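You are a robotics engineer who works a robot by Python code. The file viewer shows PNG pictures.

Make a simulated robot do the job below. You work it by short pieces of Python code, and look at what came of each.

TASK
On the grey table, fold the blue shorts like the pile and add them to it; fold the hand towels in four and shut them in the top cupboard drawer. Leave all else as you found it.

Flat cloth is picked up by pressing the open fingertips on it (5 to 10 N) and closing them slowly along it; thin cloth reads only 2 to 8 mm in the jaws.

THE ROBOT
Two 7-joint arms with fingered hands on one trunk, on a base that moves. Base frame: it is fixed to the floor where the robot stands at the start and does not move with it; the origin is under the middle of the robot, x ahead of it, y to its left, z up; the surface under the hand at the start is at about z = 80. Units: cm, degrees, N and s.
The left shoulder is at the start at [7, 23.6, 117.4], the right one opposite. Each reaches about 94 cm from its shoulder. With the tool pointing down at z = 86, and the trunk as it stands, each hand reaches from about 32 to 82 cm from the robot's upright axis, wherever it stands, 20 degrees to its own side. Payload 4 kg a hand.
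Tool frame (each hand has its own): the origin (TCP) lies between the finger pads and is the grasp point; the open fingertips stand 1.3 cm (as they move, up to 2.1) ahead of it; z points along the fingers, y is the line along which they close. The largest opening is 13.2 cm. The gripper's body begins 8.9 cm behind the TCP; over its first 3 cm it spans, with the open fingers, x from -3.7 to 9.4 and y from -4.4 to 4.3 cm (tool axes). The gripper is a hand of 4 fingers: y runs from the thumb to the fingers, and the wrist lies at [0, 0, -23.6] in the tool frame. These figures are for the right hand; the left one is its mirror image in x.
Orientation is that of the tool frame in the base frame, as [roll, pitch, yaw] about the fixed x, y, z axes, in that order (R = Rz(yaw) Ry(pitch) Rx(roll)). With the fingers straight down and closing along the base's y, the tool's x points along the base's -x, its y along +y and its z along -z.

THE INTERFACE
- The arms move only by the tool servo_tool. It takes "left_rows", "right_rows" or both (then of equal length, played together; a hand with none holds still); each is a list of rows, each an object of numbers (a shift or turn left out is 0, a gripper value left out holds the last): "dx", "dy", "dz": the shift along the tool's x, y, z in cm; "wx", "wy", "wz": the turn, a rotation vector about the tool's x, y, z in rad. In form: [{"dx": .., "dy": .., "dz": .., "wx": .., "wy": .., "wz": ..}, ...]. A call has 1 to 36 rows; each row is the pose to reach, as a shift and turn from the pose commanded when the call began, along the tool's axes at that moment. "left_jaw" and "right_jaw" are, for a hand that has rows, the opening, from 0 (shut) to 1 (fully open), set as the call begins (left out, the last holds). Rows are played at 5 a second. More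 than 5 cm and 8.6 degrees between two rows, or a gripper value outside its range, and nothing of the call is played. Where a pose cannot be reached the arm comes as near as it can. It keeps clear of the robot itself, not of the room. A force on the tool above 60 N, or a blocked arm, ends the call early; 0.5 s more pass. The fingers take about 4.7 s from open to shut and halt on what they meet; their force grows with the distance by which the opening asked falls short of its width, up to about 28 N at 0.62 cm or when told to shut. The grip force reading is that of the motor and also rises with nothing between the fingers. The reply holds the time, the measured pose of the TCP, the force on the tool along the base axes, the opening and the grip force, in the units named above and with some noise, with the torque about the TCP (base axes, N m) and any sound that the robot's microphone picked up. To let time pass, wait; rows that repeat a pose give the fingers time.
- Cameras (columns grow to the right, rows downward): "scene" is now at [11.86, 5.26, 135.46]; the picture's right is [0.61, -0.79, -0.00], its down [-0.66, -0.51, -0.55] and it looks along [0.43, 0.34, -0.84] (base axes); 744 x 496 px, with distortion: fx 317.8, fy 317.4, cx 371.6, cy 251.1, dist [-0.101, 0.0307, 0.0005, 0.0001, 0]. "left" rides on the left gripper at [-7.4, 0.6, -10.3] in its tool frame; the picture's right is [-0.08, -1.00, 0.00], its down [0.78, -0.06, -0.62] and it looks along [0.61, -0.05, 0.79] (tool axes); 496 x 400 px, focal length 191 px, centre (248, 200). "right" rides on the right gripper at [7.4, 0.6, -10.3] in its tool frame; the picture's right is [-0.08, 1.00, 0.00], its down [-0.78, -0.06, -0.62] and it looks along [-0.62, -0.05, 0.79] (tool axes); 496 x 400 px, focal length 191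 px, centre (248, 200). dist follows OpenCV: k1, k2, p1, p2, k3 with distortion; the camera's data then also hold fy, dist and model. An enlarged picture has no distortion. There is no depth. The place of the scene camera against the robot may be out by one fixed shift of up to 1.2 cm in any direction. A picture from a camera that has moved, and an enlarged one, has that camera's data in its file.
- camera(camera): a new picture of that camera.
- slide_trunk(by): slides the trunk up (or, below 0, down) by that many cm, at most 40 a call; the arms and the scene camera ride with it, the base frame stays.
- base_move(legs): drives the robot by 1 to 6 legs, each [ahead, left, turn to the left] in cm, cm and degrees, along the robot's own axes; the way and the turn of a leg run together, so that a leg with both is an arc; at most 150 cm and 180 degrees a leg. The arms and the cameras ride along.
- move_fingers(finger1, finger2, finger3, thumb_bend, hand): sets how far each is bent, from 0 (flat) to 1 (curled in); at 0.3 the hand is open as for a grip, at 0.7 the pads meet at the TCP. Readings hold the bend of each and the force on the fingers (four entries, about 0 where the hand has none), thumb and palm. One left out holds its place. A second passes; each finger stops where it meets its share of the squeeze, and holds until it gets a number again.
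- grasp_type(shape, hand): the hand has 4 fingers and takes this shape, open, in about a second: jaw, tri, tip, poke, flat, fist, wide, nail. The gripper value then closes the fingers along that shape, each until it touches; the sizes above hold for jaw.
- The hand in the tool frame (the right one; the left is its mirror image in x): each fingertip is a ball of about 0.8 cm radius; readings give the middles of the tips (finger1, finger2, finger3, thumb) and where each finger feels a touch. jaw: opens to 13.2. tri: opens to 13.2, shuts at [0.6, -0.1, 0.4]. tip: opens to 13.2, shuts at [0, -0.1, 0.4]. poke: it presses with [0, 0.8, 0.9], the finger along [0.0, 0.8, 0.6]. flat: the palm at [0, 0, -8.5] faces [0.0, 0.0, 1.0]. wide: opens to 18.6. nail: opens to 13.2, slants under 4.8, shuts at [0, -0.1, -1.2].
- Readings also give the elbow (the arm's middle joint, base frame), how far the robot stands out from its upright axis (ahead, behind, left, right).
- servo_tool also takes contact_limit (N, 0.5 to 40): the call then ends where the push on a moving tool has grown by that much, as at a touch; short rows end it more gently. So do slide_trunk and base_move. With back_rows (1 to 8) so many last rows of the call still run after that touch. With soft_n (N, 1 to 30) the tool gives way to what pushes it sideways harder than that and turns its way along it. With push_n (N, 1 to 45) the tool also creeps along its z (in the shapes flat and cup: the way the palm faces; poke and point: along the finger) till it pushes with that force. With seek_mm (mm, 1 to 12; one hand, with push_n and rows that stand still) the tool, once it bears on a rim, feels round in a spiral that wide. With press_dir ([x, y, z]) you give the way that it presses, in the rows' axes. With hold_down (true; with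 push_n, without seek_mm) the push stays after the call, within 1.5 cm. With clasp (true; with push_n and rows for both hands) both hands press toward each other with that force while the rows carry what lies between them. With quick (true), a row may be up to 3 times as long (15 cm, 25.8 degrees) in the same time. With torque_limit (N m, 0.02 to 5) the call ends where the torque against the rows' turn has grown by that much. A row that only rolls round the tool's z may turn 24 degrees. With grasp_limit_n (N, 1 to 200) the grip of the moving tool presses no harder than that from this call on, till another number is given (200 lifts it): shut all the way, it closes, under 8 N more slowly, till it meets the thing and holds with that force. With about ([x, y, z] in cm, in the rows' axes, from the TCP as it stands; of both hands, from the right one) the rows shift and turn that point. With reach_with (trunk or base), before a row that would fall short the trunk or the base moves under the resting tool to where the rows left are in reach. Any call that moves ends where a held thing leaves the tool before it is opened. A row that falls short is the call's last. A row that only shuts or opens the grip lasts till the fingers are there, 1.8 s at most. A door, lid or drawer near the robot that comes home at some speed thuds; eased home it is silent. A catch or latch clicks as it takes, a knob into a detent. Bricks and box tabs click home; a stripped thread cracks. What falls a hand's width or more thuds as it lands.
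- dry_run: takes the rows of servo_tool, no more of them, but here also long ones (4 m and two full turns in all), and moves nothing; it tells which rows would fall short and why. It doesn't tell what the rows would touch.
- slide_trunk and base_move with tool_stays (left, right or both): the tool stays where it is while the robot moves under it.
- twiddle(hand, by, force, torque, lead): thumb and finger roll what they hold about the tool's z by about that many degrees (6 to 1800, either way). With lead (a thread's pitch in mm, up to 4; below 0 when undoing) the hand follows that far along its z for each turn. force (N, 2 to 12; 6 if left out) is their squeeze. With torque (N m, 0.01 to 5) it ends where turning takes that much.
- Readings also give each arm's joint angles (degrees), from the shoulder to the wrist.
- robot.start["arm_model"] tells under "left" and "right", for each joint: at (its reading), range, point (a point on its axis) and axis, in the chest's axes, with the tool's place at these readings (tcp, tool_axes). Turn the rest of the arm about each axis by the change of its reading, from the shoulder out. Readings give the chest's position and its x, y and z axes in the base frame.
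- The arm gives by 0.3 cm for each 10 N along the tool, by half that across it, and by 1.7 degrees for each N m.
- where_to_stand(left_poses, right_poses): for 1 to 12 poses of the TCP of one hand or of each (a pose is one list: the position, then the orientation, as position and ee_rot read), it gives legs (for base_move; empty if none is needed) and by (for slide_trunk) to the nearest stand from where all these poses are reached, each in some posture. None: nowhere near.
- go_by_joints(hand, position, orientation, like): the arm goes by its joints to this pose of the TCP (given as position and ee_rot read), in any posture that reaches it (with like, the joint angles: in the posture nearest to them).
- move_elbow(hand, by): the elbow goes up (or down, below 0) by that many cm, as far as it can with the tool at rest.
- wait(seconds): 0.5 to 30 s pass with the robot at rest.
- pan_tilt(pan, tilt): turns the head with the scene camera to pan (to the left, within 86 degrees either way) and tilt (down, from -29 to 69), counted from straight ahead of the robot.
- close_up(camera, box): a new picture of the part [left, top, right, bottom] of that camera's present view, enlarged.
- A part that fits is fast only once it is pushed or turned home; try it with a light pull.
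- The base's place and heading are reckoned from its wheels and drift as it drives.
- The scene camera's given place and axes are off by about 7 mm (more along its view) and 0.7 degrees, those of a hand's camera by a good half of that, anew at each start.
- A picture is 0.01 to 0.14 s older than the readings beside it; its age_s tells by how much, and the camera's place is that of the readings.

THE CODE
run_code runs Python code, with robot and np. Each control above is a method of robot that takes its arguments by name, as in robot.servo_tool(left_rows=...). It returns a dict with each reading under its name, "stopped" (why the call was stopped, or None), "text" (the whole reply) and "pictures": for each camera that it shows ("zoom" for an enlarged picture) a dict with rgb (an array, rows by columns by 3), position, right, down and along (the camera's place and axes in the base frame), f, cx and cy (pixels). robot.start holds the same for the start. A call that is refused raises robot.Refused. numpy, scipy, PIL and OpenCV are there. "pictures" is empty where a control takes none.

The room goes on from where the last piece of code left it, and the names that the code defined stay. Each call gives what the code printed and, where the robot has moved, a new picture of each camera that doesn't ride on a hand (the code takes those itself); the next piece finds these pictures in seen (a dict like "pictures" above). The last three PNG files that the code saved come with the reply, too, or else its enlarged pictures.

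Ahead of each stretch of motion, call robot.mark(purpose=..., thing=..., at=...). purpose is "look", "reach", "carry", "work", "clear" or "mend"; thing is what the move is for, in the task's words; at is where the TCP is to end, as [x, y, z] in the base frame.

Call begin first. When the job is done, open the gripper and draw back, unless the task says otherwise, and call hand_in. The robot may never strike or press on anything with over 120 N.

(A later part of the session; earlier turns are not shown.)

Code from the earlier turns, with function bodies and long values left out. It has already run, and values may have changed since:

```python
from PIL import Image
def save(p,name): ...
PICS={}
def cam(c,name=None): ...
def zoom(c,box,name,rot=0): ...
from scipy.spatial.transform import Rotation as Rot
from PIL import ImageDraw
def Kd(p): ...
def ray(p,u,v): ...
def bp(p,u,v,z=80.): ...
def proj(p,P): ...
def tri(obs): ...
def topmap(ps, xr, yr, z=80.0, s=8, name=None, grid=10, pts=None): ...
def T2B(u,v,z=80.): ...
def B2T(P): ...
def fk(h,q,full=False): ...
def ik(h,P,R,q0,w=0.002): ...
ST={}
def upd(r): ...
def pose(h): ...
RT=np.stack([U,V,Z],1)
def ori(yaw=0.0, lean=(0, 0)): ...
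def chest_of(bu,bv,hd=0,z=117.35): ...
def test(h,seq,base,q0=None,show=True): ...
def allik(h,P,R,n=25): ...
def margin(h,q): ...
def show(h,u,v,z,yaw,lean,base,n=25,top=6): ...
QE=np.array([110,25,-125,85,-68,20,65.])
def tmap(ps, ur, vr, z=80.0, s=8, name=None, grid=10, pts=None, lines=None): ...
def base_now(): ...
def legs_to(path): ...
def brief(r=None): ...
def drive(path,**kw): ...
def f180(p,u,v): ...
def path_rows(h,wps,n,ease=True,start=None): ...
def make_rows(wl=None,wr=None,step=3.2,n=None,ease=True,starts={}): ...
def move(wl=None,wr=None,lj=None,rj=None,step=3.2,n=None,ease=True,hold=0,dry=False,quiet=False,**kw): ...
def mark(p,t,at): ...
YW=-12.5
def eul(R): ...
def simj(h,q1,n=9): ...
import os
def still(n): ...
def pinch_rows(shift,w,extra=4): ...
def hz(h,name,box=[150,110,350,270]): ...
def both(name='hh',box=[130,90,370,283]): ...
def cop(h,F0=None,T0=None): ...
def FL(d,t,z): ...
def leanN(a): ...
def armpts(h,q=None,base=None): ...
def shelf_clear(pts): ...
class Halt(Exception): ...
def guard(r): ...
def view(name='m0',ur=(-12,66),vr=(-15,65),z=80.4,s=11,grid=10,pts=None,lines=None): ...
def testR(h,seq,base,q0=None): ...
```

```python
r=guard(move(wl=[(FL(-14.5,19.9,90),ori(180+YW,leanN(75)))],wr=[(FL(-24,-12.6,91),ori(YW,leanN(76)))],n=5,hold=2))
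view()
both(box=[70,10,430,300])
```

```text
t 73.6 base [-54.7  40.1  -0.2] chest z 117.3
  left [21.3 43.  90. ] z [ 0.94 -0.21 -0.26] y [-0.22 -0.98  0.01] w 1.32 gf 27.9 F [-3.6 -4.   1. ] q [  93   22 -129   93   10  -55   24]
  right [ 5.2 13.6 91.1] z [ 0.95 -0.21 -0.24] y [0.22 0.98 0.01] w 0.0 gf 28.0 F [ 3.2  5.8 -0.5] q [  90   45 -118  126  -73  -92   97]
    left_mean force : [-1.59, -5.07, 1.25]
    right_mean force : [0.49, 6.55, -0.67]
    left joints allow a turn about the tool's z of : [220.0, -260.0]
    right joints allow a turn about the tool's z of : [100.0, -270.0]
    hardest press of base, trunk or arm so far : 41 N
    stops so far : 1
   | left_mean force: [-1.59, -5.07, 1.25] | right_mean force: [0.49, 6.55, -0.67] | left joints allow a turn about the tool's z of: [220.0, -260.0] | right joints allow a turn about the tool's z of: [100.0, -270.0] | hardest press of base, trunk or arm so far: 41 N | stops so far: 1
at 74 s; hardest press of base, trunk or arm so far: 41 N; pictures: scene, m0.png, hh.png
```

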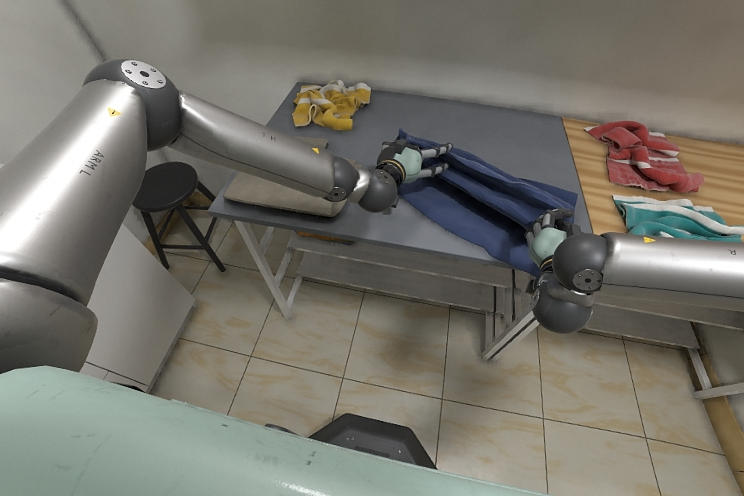

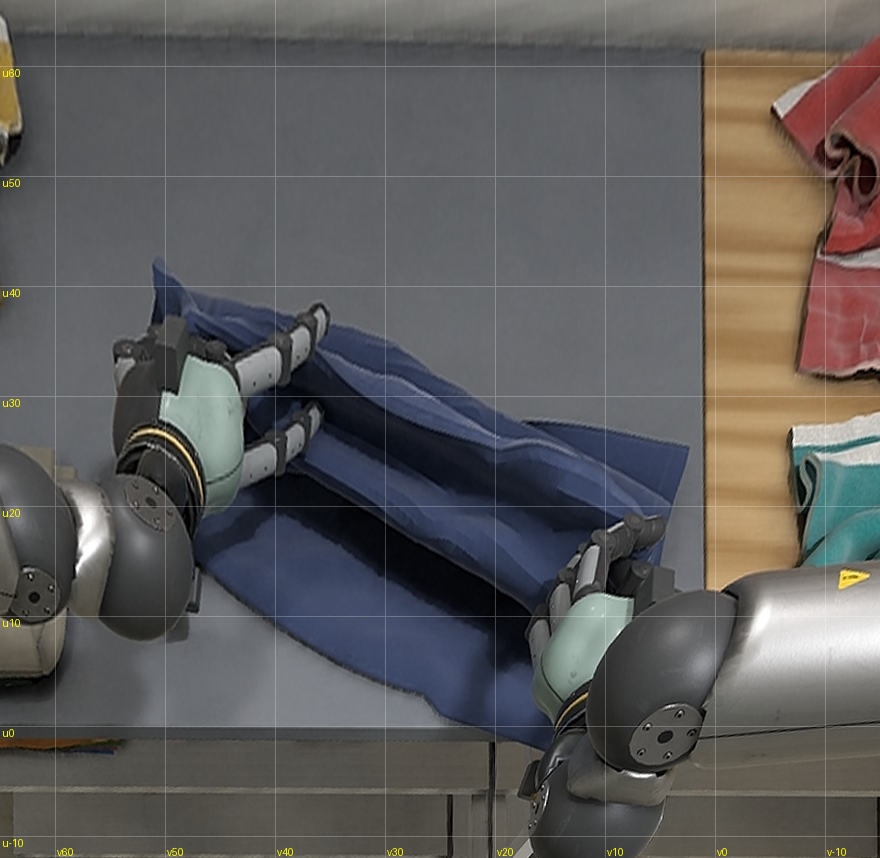

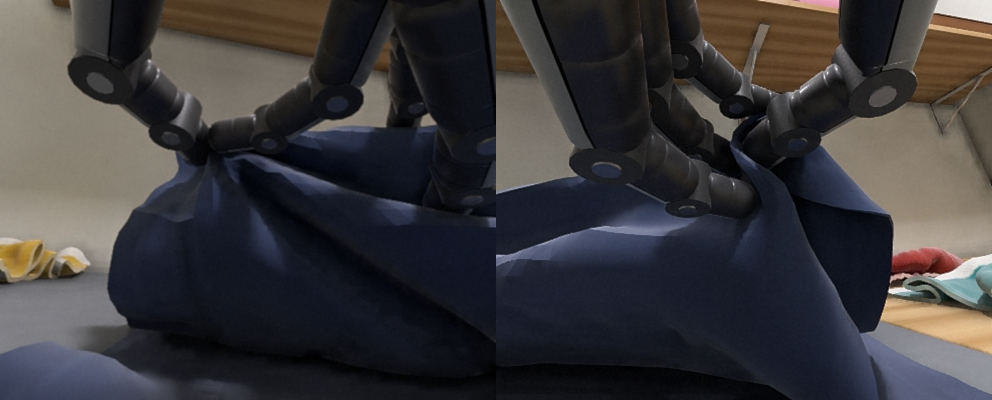

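```python
mark('clear','blue shorts',FL(-25,19.3,93))
r=guard(move(wl=[(FL(-15.5,19.7,89.5),None),(FL(-18,19.5,89.5),None),(FL(-25,21,94),ori(180+YW,leanN(58)))],wr=[(FL(-25.3,-12.2,90),None),(FL(-28,-12,89.5),None),(FL(-33,-15,94),ori(YW,leanN(58)))],n=14,lj=0.4,rj=0.4))
view()
both(box=[70,10,430,300])
```

```text
t 76.8 base [-54.7  40.1  -0.2] chest z 117.2
  left [12.4 46.5 92.9] z [ 0.85 -0.18 -0.49] y [-0.21 -0.98 -0.  ] w 5.31 gf 0.1 F [-0.1  0.9  0.9] q [ 86  38 -98 114 -36 -57  36]
  right [-3.3 14.3 91.9] z [ 0.87 -0.2  -0.46] y [0.22 0.98 0.  ] w 5.28 gf 0.1 F [-0.3  0.3  0.1] q [ 38  66 -60 144 -33 -87  26]
    right hand out of reach, approached as far as the arm can : row 12 (row 12: joint 4 at its end (1 is at the shoulder); short by 1.1 cm and 2.0 degrees)
    left joints allow a turn about the tool's z of : [250.0, -280.0]
    right joints allow a turn about the tool's z of : [150.0, -200.0]
    hardest press of base, trunk or arm so far : 41 N
    stops so far : 1
   | right hand out of reach, approached as far as the arm can: row 12 (row 12: joint 4 at its end (1 is at the shoulder); short by 1.1 cm and 2.0 degrees) | left joints allow a turn about the tool's z of: [250.0, -280.0] | right joints allow a turn about the tool's z of: [150.0, -200.0] | hardest press of base, trunk or arm so far: 41 N | stops so far: 1
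at 77 s; hardest press of base, trunk or arm so far: 41 N; pictures: scene, m0.png, hh.png
```

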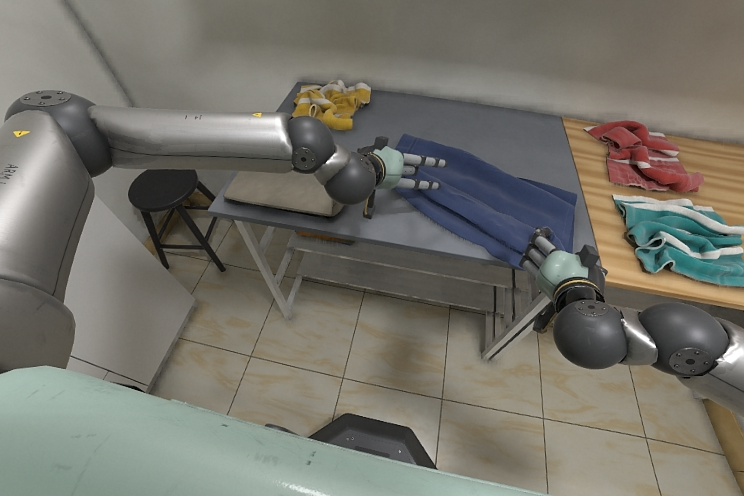

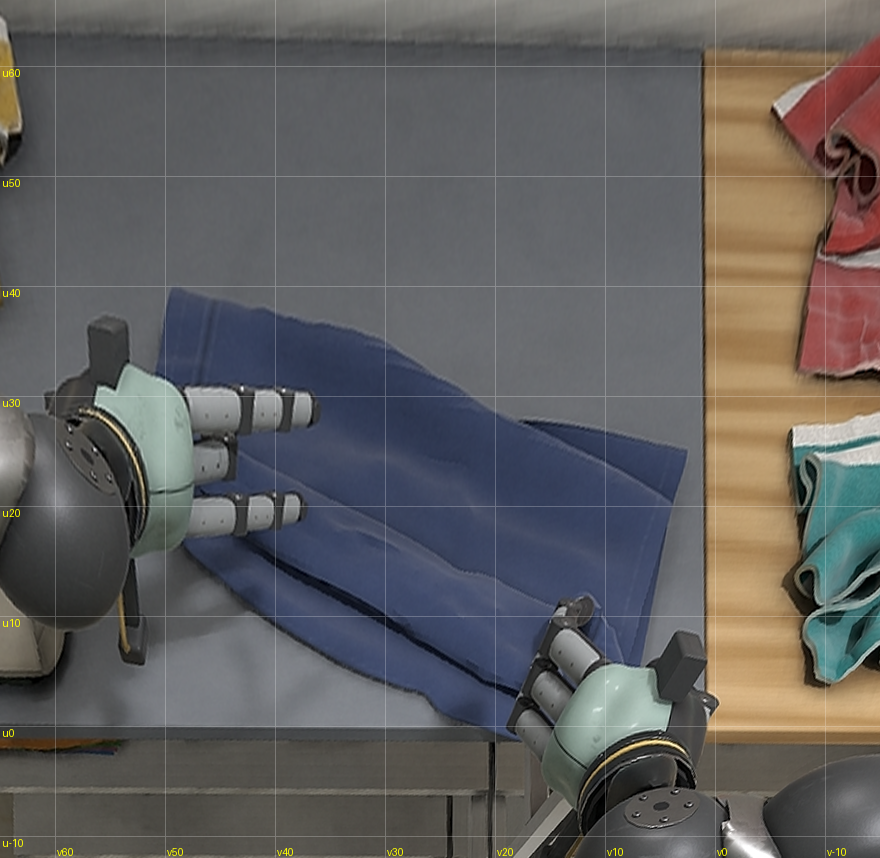

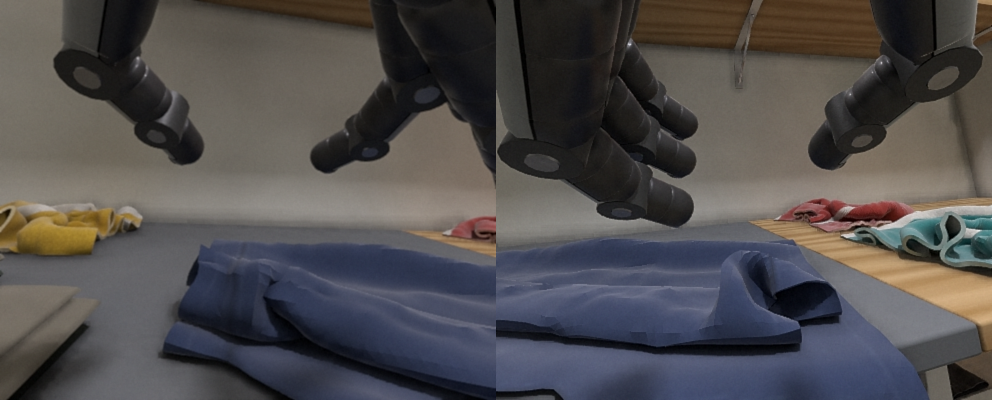

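```python
zoom('scene',[380,120,600,280],'z1')
zoom('right',[60,0,460,220],'z2',180)
zoom('left',[30,0,400,200],'z3',180);
```

```text
at 77 s; hardest press of base, trunk or arm so far: 41 N; pictures: z1.png, z2.png, z3.png
```

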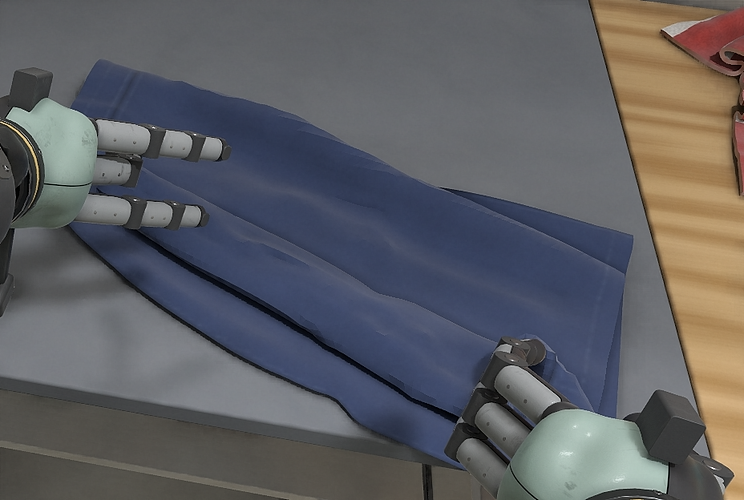

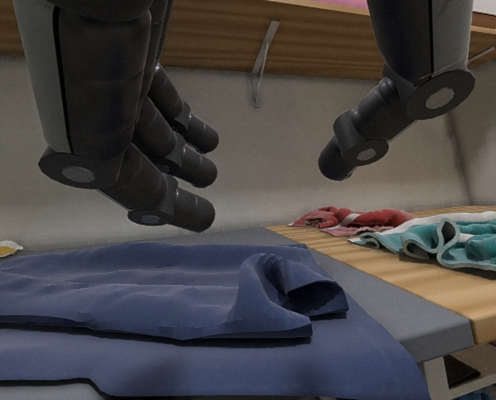

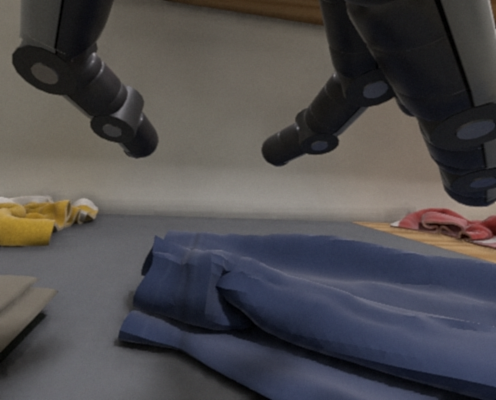

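```python
mark('mend','blue shorts',(11,19,88))
r=guard(upd(robot.slide_trunk(by=9,tool_stays='both'))); brief(r)
r=guard(drive([(-39,33,0)]))
for yl,yr in [(-90-22,-90-22),(90-22,90-22),(-90-22,90-22)]:
    print(yl,yr)
    b=base_now()+(ST['chest position'][2],)
    testR('left',[((22,38,89),ori(yl)),((14,41,84),ori(yl,leanN(40)))],b,QE)
    testR('right',[((12,19,89),ori(yr)),((3,22,84),ori(yr,leanN(30)))],b,QE)
view()
```

```text
t 78.9 base [-54.7  40.1  -0.2] chest z 126.0
  left [12.4 46.5 92.9] z [ 0.85 -0.18 -0.5 ] y [-0.21 -0.98 -0.01] w 5.31 gf 0.0 F [-0.7  1.   0.8] q [  84   35 -114  108  -10  -58   23]
  right [-3.3 14.3 91.8] z [ 0.87 -0.19 -0.46] y [0.22 0.98 0.  ] w 5.28 gf 0.1 F [-0.   0.4  0.5] q [ 60  53 -92 132 -81 -93  88]
    hardest press of base, trunk or arm so far : 41 N
    stops so far : 1
t 81.0 base [-39.1  32.7  -0.2] chest z 126.0
  left [28.1 39.2 92.9] z [ 0.85 -0.18 -0.5 ] y [-0.21 -0.98 -0.01] w 5.31 gf 0.0 F [-0.5  0.8  0.7] q [  84   35 -114  108  -10  -58   23]
  right [12.5  7.1 91.8] z [ 0.87 -0.19 -0.46] y [ 0.22  0.98 -0.  ] w 5.28 gf 0.1 F [-0.3  0.5  0. ] q [ 60  53 -92 132 -80 -93  87]
    hardest press of base, trunk or arm so far : 41 N
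    stops so far : 1
-112 -112
  left [22 38 89] [  95.    8. -112.   67.  -72.   13.  128.] err 0.0 0.0 elbow [  3.  58. 128.] shelf 11
  left [14 41 84] [  89.   30. -123.  118.  -39.  -53.  140.] err 0.0 0.0 elbow [ -1.  71. 124.] shelf 26
  right [12 19 89] [ 86.  31. -96.  93. -81.  -1. 169.] err 2.2 5.3 elbow [ -1.  -7. 123.] shelf 15
  right [ 3 22 84] [  -0.   18.  -33.  129.  -41. -102.   98.] err 0.0 0.0 elbow [-30.   0.  92.] shelf 44
68 68
  left [22 38 89] [ 110.   -1. -144.   76.  -40.   32.  -30.] err 0.0 0.0 elbow [  1.  53. 136.] shelf 13
  left [14 41 84] [ 104.   15. -144.  119.  -30.  -48.  -23.] err 0.0 0.0 elbow [  2.  63. 132.] shelf 23
  right [12 19 89] [ 111.   21. -131.  103.  -53.   12.   11.] err 0.0 0.0 elbow [ -0.  -1. 136.] shelf 19
  right [ 3 22 84] [ 103.   -1. -136.  128.  -68.  -36.   59.] err 0.0 0.0 elbow [  2.  11. 132.] shelf 22
-112 68
  left [22 38 89] [  95.    8. -112.   67.  -72.   13.  128.] err 0.0 0.0 elbow [  3.  58. 128.] shelf 11
  left [14 41 84] [  89.   30. -123.  118.  -39.  -53.  140.] err 0.0 0.0 elbow [ -1.  71. 124.] shelf 26
  right [12 19 89] [ 111.   21. -131.  103.  -53.   12.   11.] err 0.0 0.0 elbow [ -0.  -1. 136.] shelf 19
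  right [ 3 22 84] [ 103.   -1. -136.  128.  -68.  -36.   59.] err 0.0 0.0 elbow [  2.  11. 132.] shelf 22
at 81 s; hardest press of base, trunk or arm so far: 41 N; pictures: scene, m0.png
```

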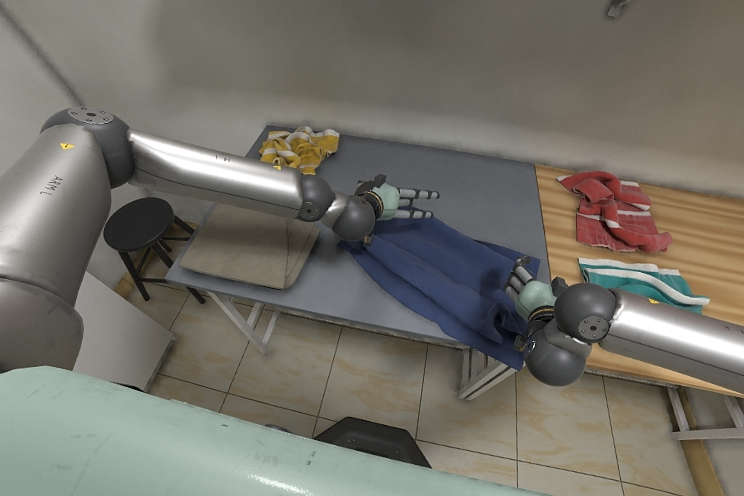

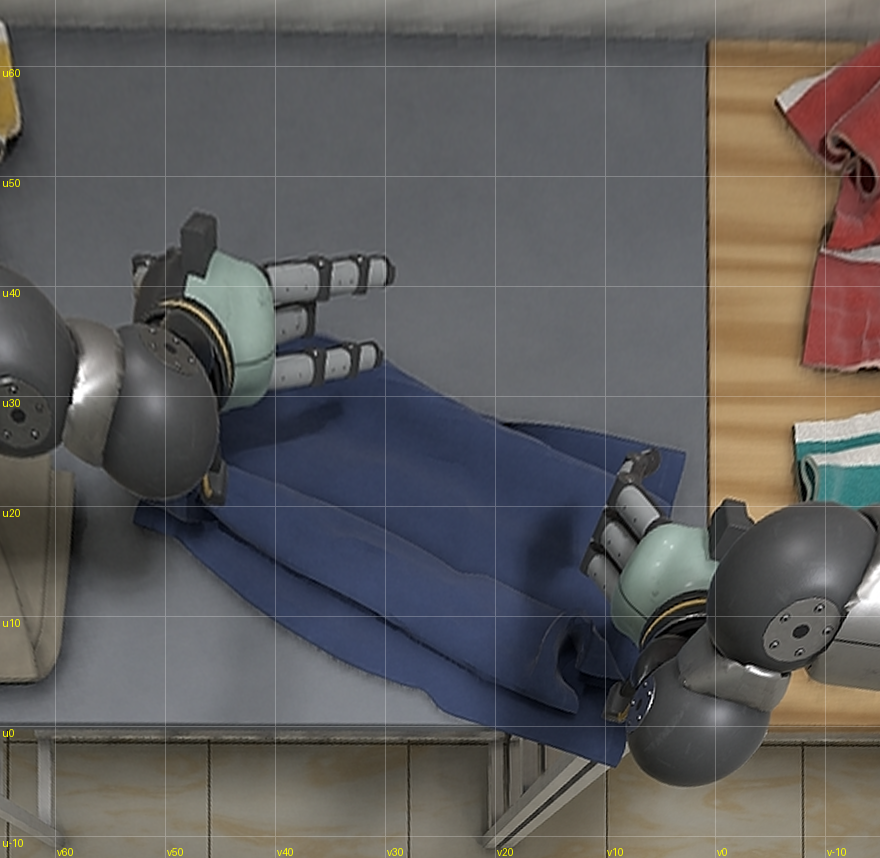

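```python
_move=move
def move(*a,**k):
    r=_move(*a,**k)
    return r if k.get('dry') else guard(r)
IGN=('joints allow','hardest press','stops so far')
def brief(r=None):
    s='t %.1f base %s'%(ST['clock'],np.round(base_now(),1))+' chest z %.1f'%ST['chest position'][2]
    if r is not None and r.get('stopped'): s+=' STOPPED: %s'%r['stopped']
    print(s)
    for h in('left','right'):
        P,R=pose(h); Rt=RT.T@R
        print(' ',h,B2T(P).round(1),'z',Rt[:,2].round(2),'y',Rt[:,1].round(2),'w',ST[h+'_width'],'gf',ST[h+'_gripper_force'],'F',(RT.T@np.array(ST[h+'_force'])).round(1),'q',np.round(ST[h+'_joint angles']).astype(int),'shelf %.0f'%shelf_clear(armpts(h)))
    if r is not None:
        for l in r['text'].split('\n'):
            if l.split(':')[0] not in robot.start and not any(i in l for i in IGN) and 'mean force' not in l: print('   |',l)
def _move(wl=None,wr=None,lj=None,rj=None,step=3.2,n=None,ease=True,hold=0,dry=False,quiet=False,**kw):
    a=make_rows(wl,wr,step,n,ease)
    N=len(next(iter(a.values())))
    if N+hold>36:
        a=make_rows(wl,wr,step,36-hold,ease); N=len(next(iter(a.values())))
        assert N+hold<=36,'too long %d'%N
    for k in a: a[k]=a[k]+[a[k][-1]]*hold
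    r=robot.dry_run(**a); t=[l for l in r['text'].split('\n') if 'fingertips at' not in l]
    if dry: print('dry',N,t); return r
    if 'fall short' in r['text'] and not kw.pop('force',False) and 'reach_with' not in kw: raise Halt(t)
    kw.pop('force',None)
    if lj is not None: a['left_jaw']=lj
    if rj is not None: a['right_jaw']=rj
    r=upd(robot.servo_tool(**a,**kw))
    if not quiet or r.get('stopped'): brief(r)
    return r
r=upd(robot.grasp_type(shape='jaw',hand='left'))
move(wl=[((21,38.5,89),ori(64))],wr=[((12.5,20,89),ori(64))],lj=0.4,rj=0.4)
pl=cam('left','l2'); pr=cam('right','r2')
view()
```

```text
t 87.7 base [-39.1  32.7  -0.2] chest z 126.0
  left [21.  38.5 89. ] z [ 0.  0. -1.] y [-0.9   0.44 -0.  ] w 5.21 gf 0.1 F [-0.3 -0.2  0.1] q [ 105    6 -128   77  -57   22  -43] shelf 13
  right [12.5 20.  89. ] z [ 0.  0. -1.] y [-0.9   0.44 -0.  ] w 5.28 gf 0.0 F [-0.2  0.1  0.1] q [ 104   25 -120  102  -64    7   12] shelf 18
at 88 s; hardest press of base, trunk or arm so far: 41 N; pictures: scene, l2.png, r2.png, m0.png
```

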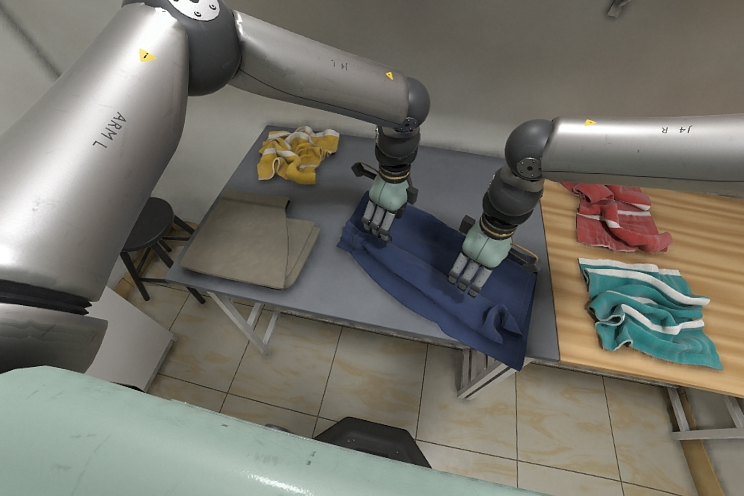

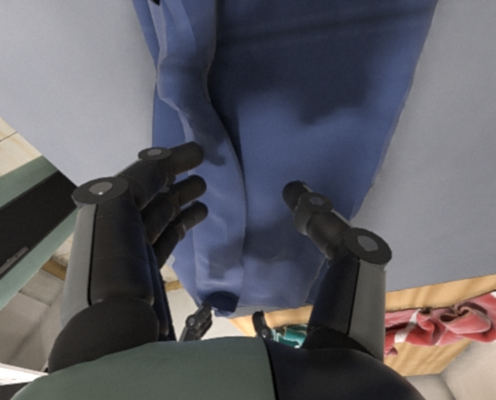

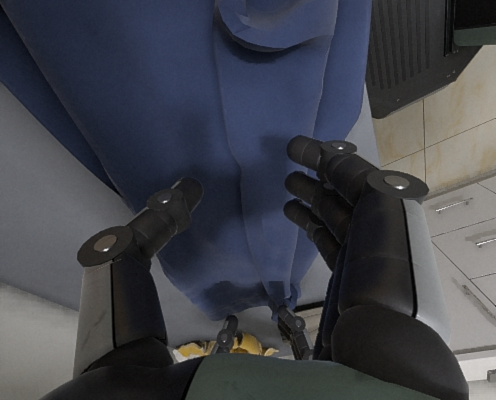

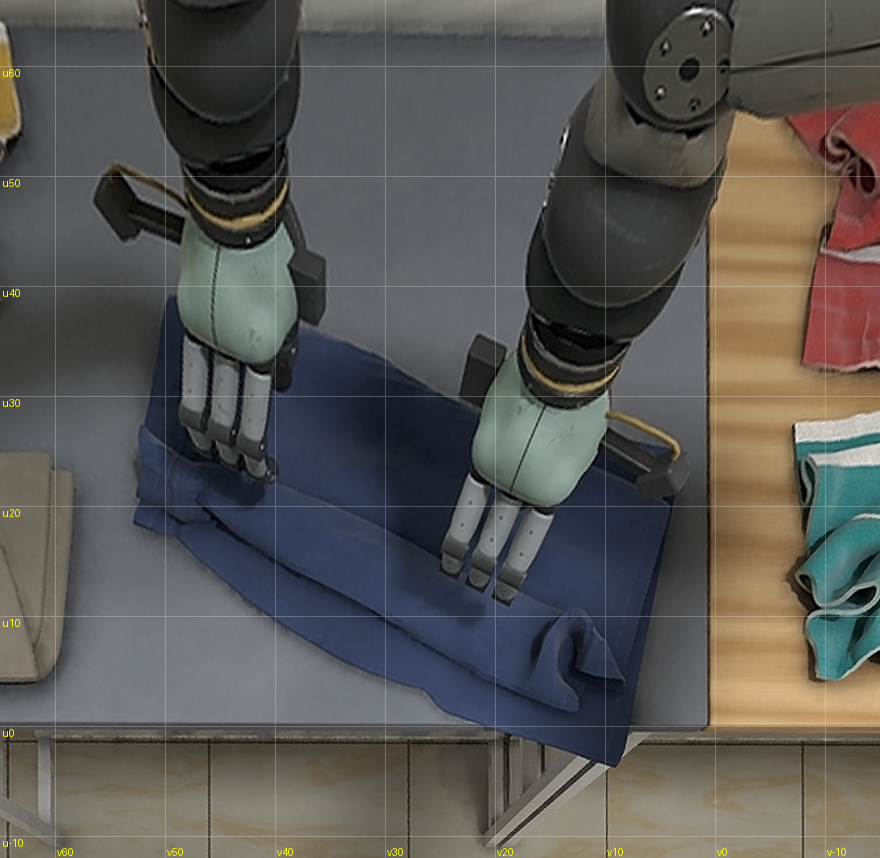

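```python
tmap([pl],(5,40),(20,58),z=82,s=16,name='m0',grid=5)
tmap([pr],(-5,30),(2,40),z=81.5,s=16,name='m1',grid=5)
def cat(names,out,ax=1):
    ims=[np.array(Image.open(n+'.png').convert('RGB')) for n in names]
    if ax==1:
        H=max(i.shape[0] for i in ims); ims=[np.pad(i,((0,H-i.shape[0]),(0,4),(0,0))) for i in ims]
    else:
        W=max(i.shape[1] for i in ims); ims=[np.pad(i,((0,4),(0,W-i.shape[1]),(0,0))) for i in ims]
    for n in names: os.remove(n+'.png')
    Image.fromarray(np.concatenate(ims,ax)).save(out+'.png')
cat(['m0','m1'],'m2')
def bright(name,g=0.65):
    a=np.array(Image.open(name+'.png')).astype(float)/255; Image.fromarray((255*a**g).astype(np.uint8)).save(name+'.png')
bright('m2')
zoom('left',[120,0,340,320],'z1'); zoom('right',[130,0,380,320],'z2'); cat(['z1','z2'],'z3'); bright('z3')
zoom('scene',[325,195,545,375],'z1'); bright('z1')
```

```text
at 88 s; hardest press of base, trunk or arm so far: 41 N; pictures: m2.png, z3.png, z1.png
```

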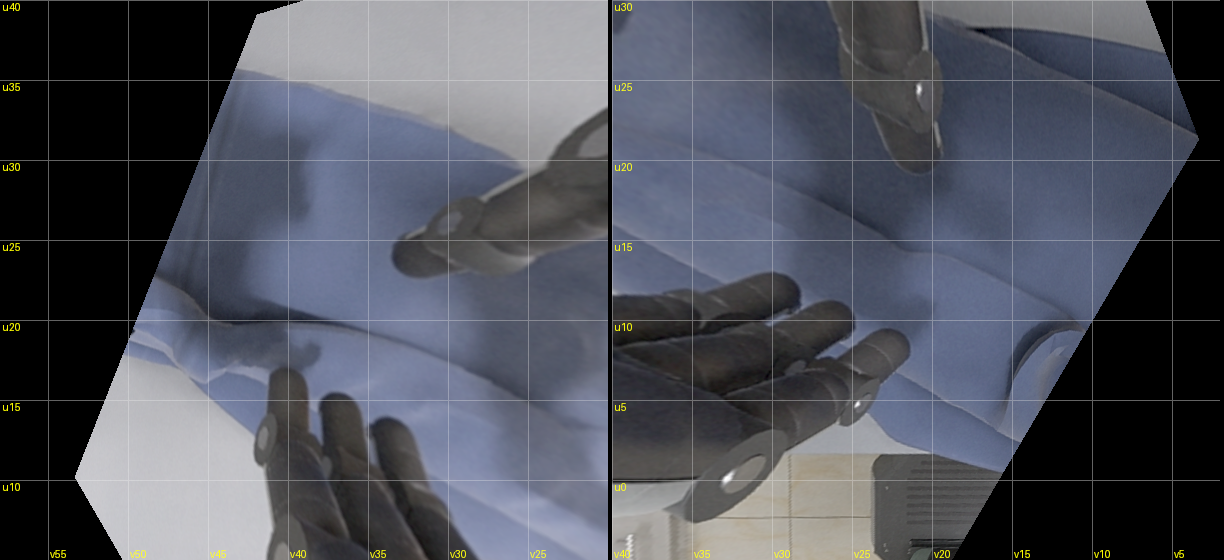

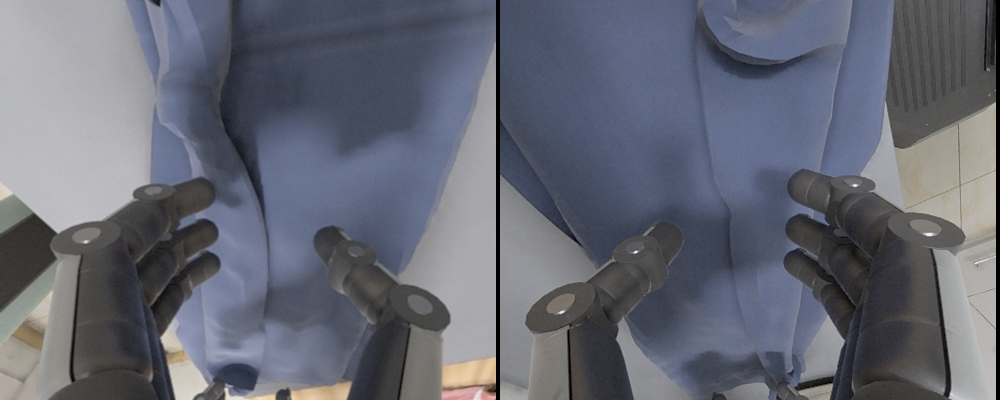

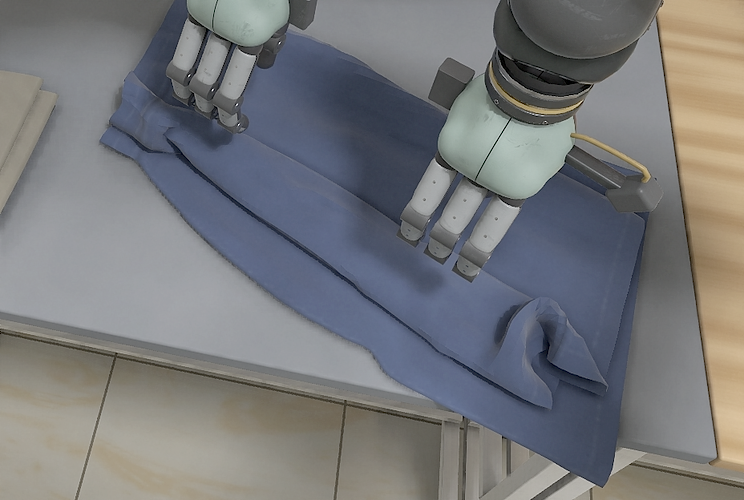

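```python
PICS['lA']=pl; PICS['rA']=pr; PICS['sA']=PICS['z1']
mark('mend','blue shorts',(6,10.5,82.5))
move(wl=[((20,46.5,87.5),ori(76))],wr=[((6.5,11,88),ori(76))])
pl=cam('left'); pr=cam('right')
zoom('left',[110,20,390,260],'z1'); zoom('right',[110,20,390,260],'z2'); cat(['z1','z2'],'z3'); bright('z3')
tmap([pl],(10,35),(36,61),z=83,s=22,name='m0',grid=5)
tmap([pr],(-6,19),(-2,23),z=82,s=22,name='m1',grid=5)
cat(['m0','m1'],'m2'); bright('m2')
```

```text
t 90.0 base [-39.1  32.7  -0.2] chest z 125.9
  left [20.1 46.5 87.5] z [ 0.  0. -1.] y [-0.97  0.24 -0.  ] w 5.21 gf 0.0 F [-0.6 -0.1  0.2] q [ 103   19 -126   84  -60   15  -38] shelf 13
  right [ 6.5 10.9 88. ] z [-0. -0. -1.] y [-0.97  0.24  0.  ] w 5.28 gf 0.2 F [0.  0.1 0. ] q [ 108   41 -127  118  -62    1   -4] shelf 23
at 90 s; hardest press of base, trunk or arm so far: 41 N; pictures: scene, z3.png, m2.png
```

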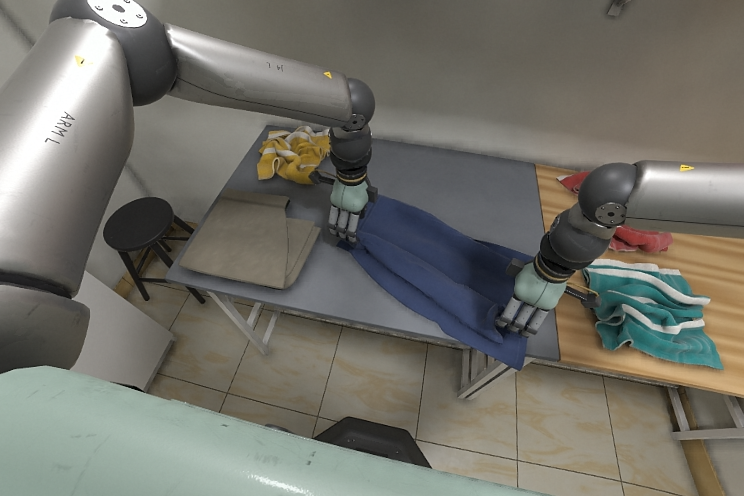

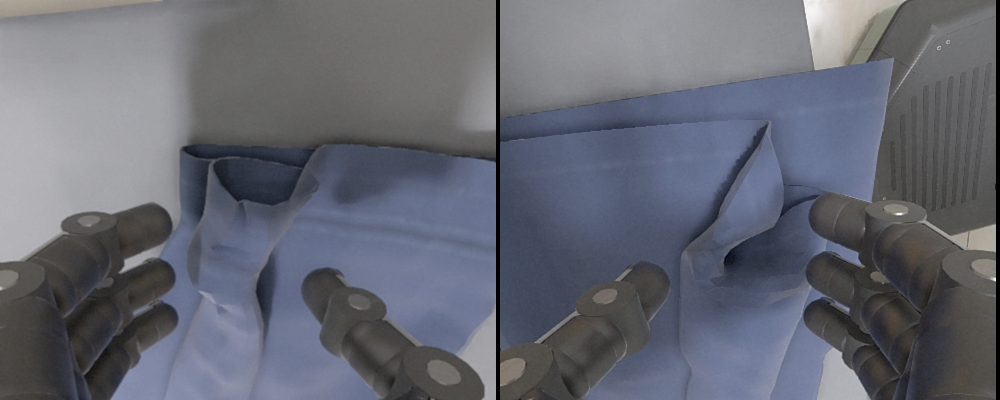

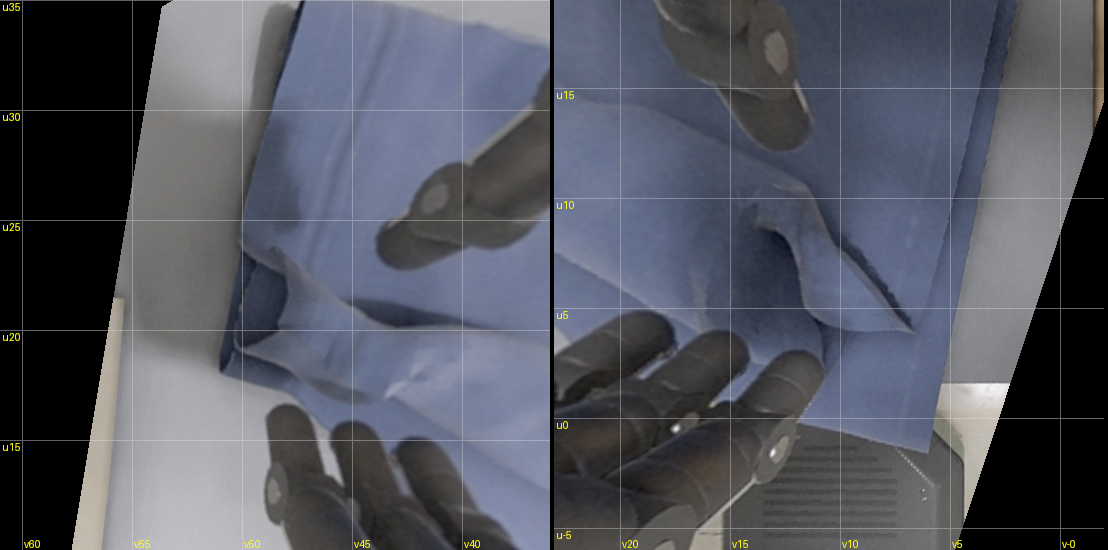

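```python
z1,z2,sA,rA,lA=[PICS[k] for k in('z1','z2','sA','rA','lA')]
def T3(*o):
    X,e=tri(o); return B2T(X).round(1),np.round(e,1)
print('flap fold',T3((sA,606,390),(z2,268,122)))
print('lower corner',T3((sA,606,486),(z2,392,59)))
print('ridge far',T3((sA,545,297),(z2,186,257)))
print('lower waist',T3((sA,100,141),(z1,182,149)))
print('waist tip',T3((sA,131,72),(z1,318,184)))
zoom('right',[170,70,320,230],'z4');zoom('left',[190,80,320,230],'z5'); cat(['z4','z5'],'z3'); bright('z3')
Image.fromarray(sA['rgb'][270:430,470:640]).resize((850,800),Image.BICUBIC).save('z6.png'); bright('z6',.6)
```

```text
flap fold (array([ 4.1,  7.4, 78.7]), array([0.3, 0.3]))
lower corner (array([-2.9,  7. , 77.2]), array([0.5, 0.5]))
ridge far (array([10.9, 12.7, 80.3]), array([0.1, 0.1]))
lower waist (array([17.6, 51.5, 82.3]), array([0.8, 0.8]))
waist tip (array([22.8, 50.1, 86.3]), array([0.5, 0.5]))
at 90 s; hardest press of base, trunk or arm so far: 41 N; pictures: z3.png, z6.png
```

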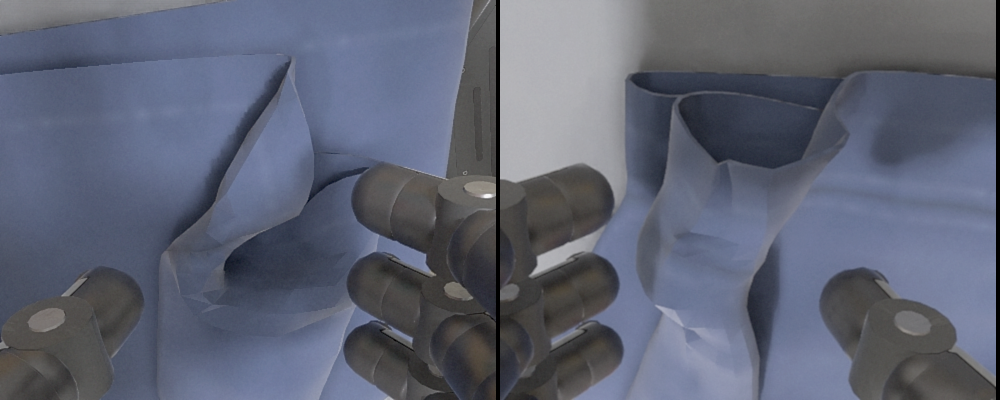

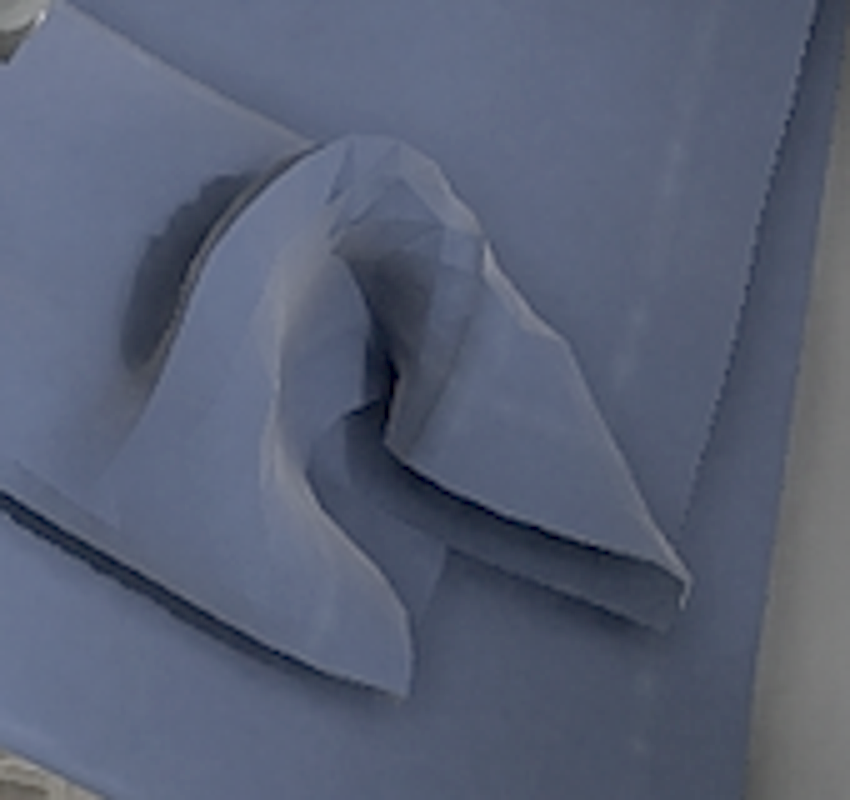

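```python
PICS['lB']=PICS['z5']; PICS['rB']=PICS['z4']
move(wl=[((22.2,47.5,86.3),ori(76))],wr=[((8.0,9.3,85.8),ori(48))])
zoom('right',[170,70,330,230],'z4');zoom('left',[170,70,330,230],'z5'); cat(['z4','z5'],'z3'); bright('z3')
print(PICS['z4']['rgb'].shape,PICS['rB']['rgb'].shape)
```

```text
t 91.9 base [-39.1  32.7  -0.2] chest z 126.0
  left [22.1 47.4 86.3] z [-0.  0. -1.] y [-0.97  0.24  0.  ] w 5.21 gf 0.0 F [-0.2 -0.2  0.2] q [ 101   17 -127   78  -58   17  -42] shelf 13
  right [ 8.1  9.3 85.8] z [ 0.  0. -1.] y [-0.74  0.67 -0.  ] w 5.28 gf 0.0 F [-0.2 -0.   0.1] q [ 101   44 -122  113  -64   -2   18] shelf 22
(400, 496, 3) (400, 496, 3)
at 92 s; hardest press of base, trunk or arm so far: 41 N; pictures: scene, z3.png
```

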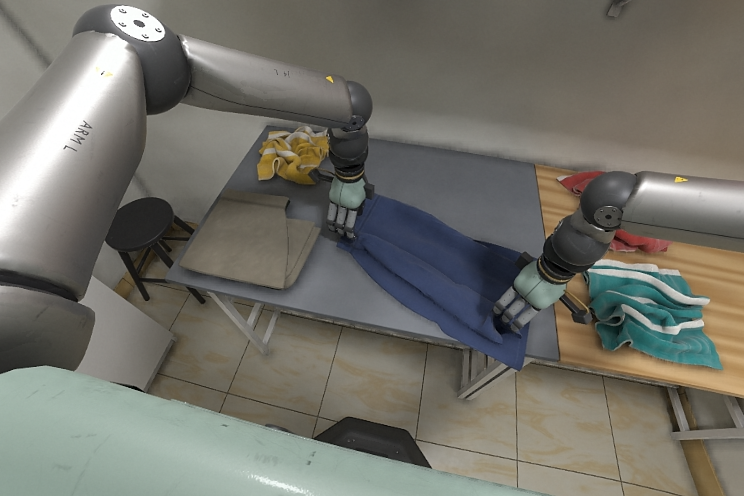

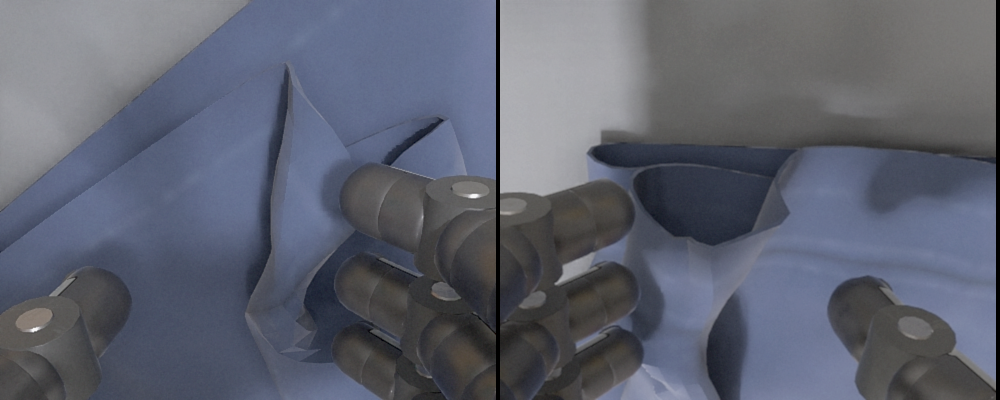

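```python
z4,z5,lB,rB=[PICS[k] for k in('z4','z5','lB','rB')]
print('flap tip',T3((rB,292,58),(z4,288,66)))
print('flap far',T3((rB,162,257),(z4,248,316)))
print('crater',T3((rB,224,272),(z4,305,318)))
print('roll end',T3((rB,378,166),(z4,443,119)))
print('waist tip',T3((lB,348,135),(z5,289,213)))
print('waist loop top',T3((lB,224,161),(z5,190,238)))
print('waist loop front',T3((lB,178,100),(z5,137,178)))
print('waist base',T3((lB,352,75),(z5,298,152)))
print('lower waist',T3((lB,129,77),(z5,91,152)))
```

```text
flap tip (array([ 3.8,  7.2, 78.8]), array([0., 0.]))
flap far (array([11.3, 12.6, 80.1]), array([0., 0.]))
crater (array([ 8., 12., 84.]), array([0., 0.]))
roll end (array([ 1.2, 12.9, 77.3]), array([0.1, 0.1]))
waist tip (array([23.7, 48.8, 84. ]), array([0., 0.]))
waist loop top (array([20.3, 48. , 82.6]), array([0.2, 0.2]))
waist loop front (array([19.2, 49.9, 82.1]), array([0.1, 0.1]))
waist base (array([24.2, 49.8, 81.9]), array([0., 0.]))
lower waist (array([17.7, 50.6, 81.1]), array([0., 0.]))
at 92 s; hardest press of base, trunk or arm so far: 41 N; pictures: none, as the robot has not moved
```

```python
def tips_world(h):
    P,R=pose(h); return np.array([P+R@np.array(t) for t in ST[h+'_fingertips']])
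def overlay(p,name,hs=('left','right'),pts=None,scale=1):
    I=Image.fromarray((255*(p['rgb']/255.)**.65).astype(np.uint8)); 
    if scale!=1: I=I.resize((int(I.size[0]*scale),int(I.size[1]*scale)),Image.BICUBIC)
    D=ImageDraw.Draw(I)
    for h in hs:
        for t in tips_world(h):
            uv=(proj(p,t)+.5)*scale; d=(t-p['position'])@p['along']
            if d>1:
                rr=0.8*p['f']/d*scale; D.ellipse([uv[0]-rr,uv[1]-rr,uv[0]+rr,uv[1]+rr],outline=(255,0,0))
    if pts is not None:
        for i,q in enumerate(pts):
            uv=(proj(p,T2B(*q))+.5)*scale; D.ellipse([uv[0]-3,uv[1]-3,uv[0]+3,uv[1]+3],outline=(0,255,0)); D.text((uv[0]+4,uv[1]),str(i),fill=(0,255,0))
    I.save(name+'.png')
overlay(z4,'a',('right',));overlay(z5,'b',('left',)); cat(['a','b'],'z3')
zoom('scene',[300,170,400,270],'z1'); overlay(PICS['z1'],'a'); zoom('scene',[470,260,570,360],'z2'); overlay(PICS['z2'],'b'); cat(['a','b'],'z6'); os.remove('z1.png'); os.remove('z2.png')
```

```text
at 92 s; hardest press of base, trunk or arm so far: 41 N; pictures: z3.png, z6.png
```

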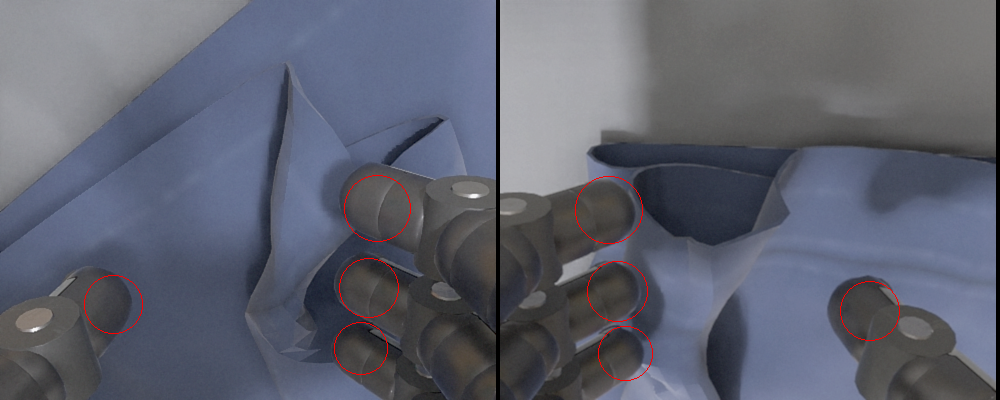

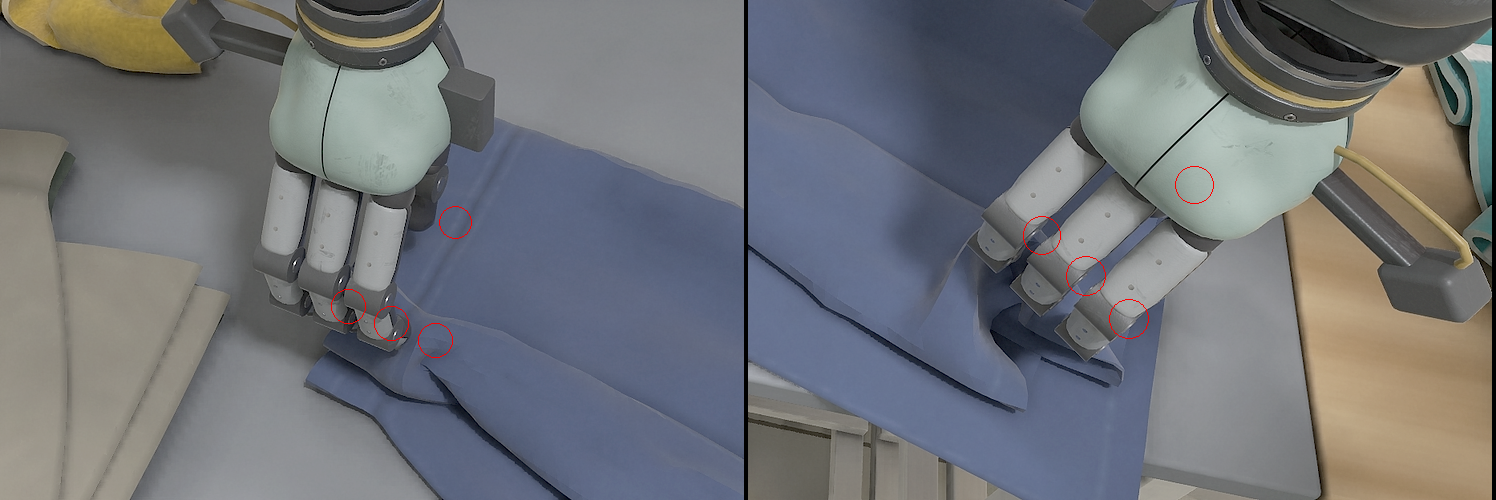

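```python
def fixs(p):
    if p.get('_fixed'): return p
    q=dict(p); r_,d_,a_=[np.array(p[k],float) for k in('right','down','along')]
    # split: half shift, half turn about the picture's down axis
    q['position']=np.array(p['position'],float)+0.9*r_+0.15*d_
    Rr=Rot.from_rotvec(d_*np.radians(0.7)).as_matrix()
    q['right'],q['down'],q['along']=Rr@r_,Rr@d_,Rr@a_; q['_fixed']=True
    return q
sF=fixs(sA)
overlay(fixs(PICS['z1']),'a');overlay(fixs(PICS['z2']),'b'); cat(['a','b'],'z6')
print('flap tip',T3((sF,607,387),(z4,288,66)))
print('flap far',T3((sF,545,297),(z4,248,316)))
print('flap far2',T3((sF,566,319),(z4,248,316)))
print('roll end',T3((sF,551,407),(z4,443,119)))
print('lower waist',T3((sF,100,141),(z5,91,152)))
print('waist tip',T3((sF,131,72),(z5,289,213)))
```

```text
flap tip (array([ 3.6,  6.8, 81.4]), array([0., 0.]))
flap far (array([10. , 11.5, 82.3]), array([0.1, 0.1]))
flap far2 (array([ 8.3, 10.4, 83.9]), array([0.8, 0.8]))
roll end (array([ 1.3, 11.1, 81.3]), array([0.1, 0.1]))
lower waist (array([17.9, 50.6, 81.5]), array([0., 0.]))
waist tip (array([23.7, 49. , 84.7]), array([0.1, 0.1]))
at 92 s; hardest press of base, trunk or arm so far: 41 N; pictures: z6.png
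```

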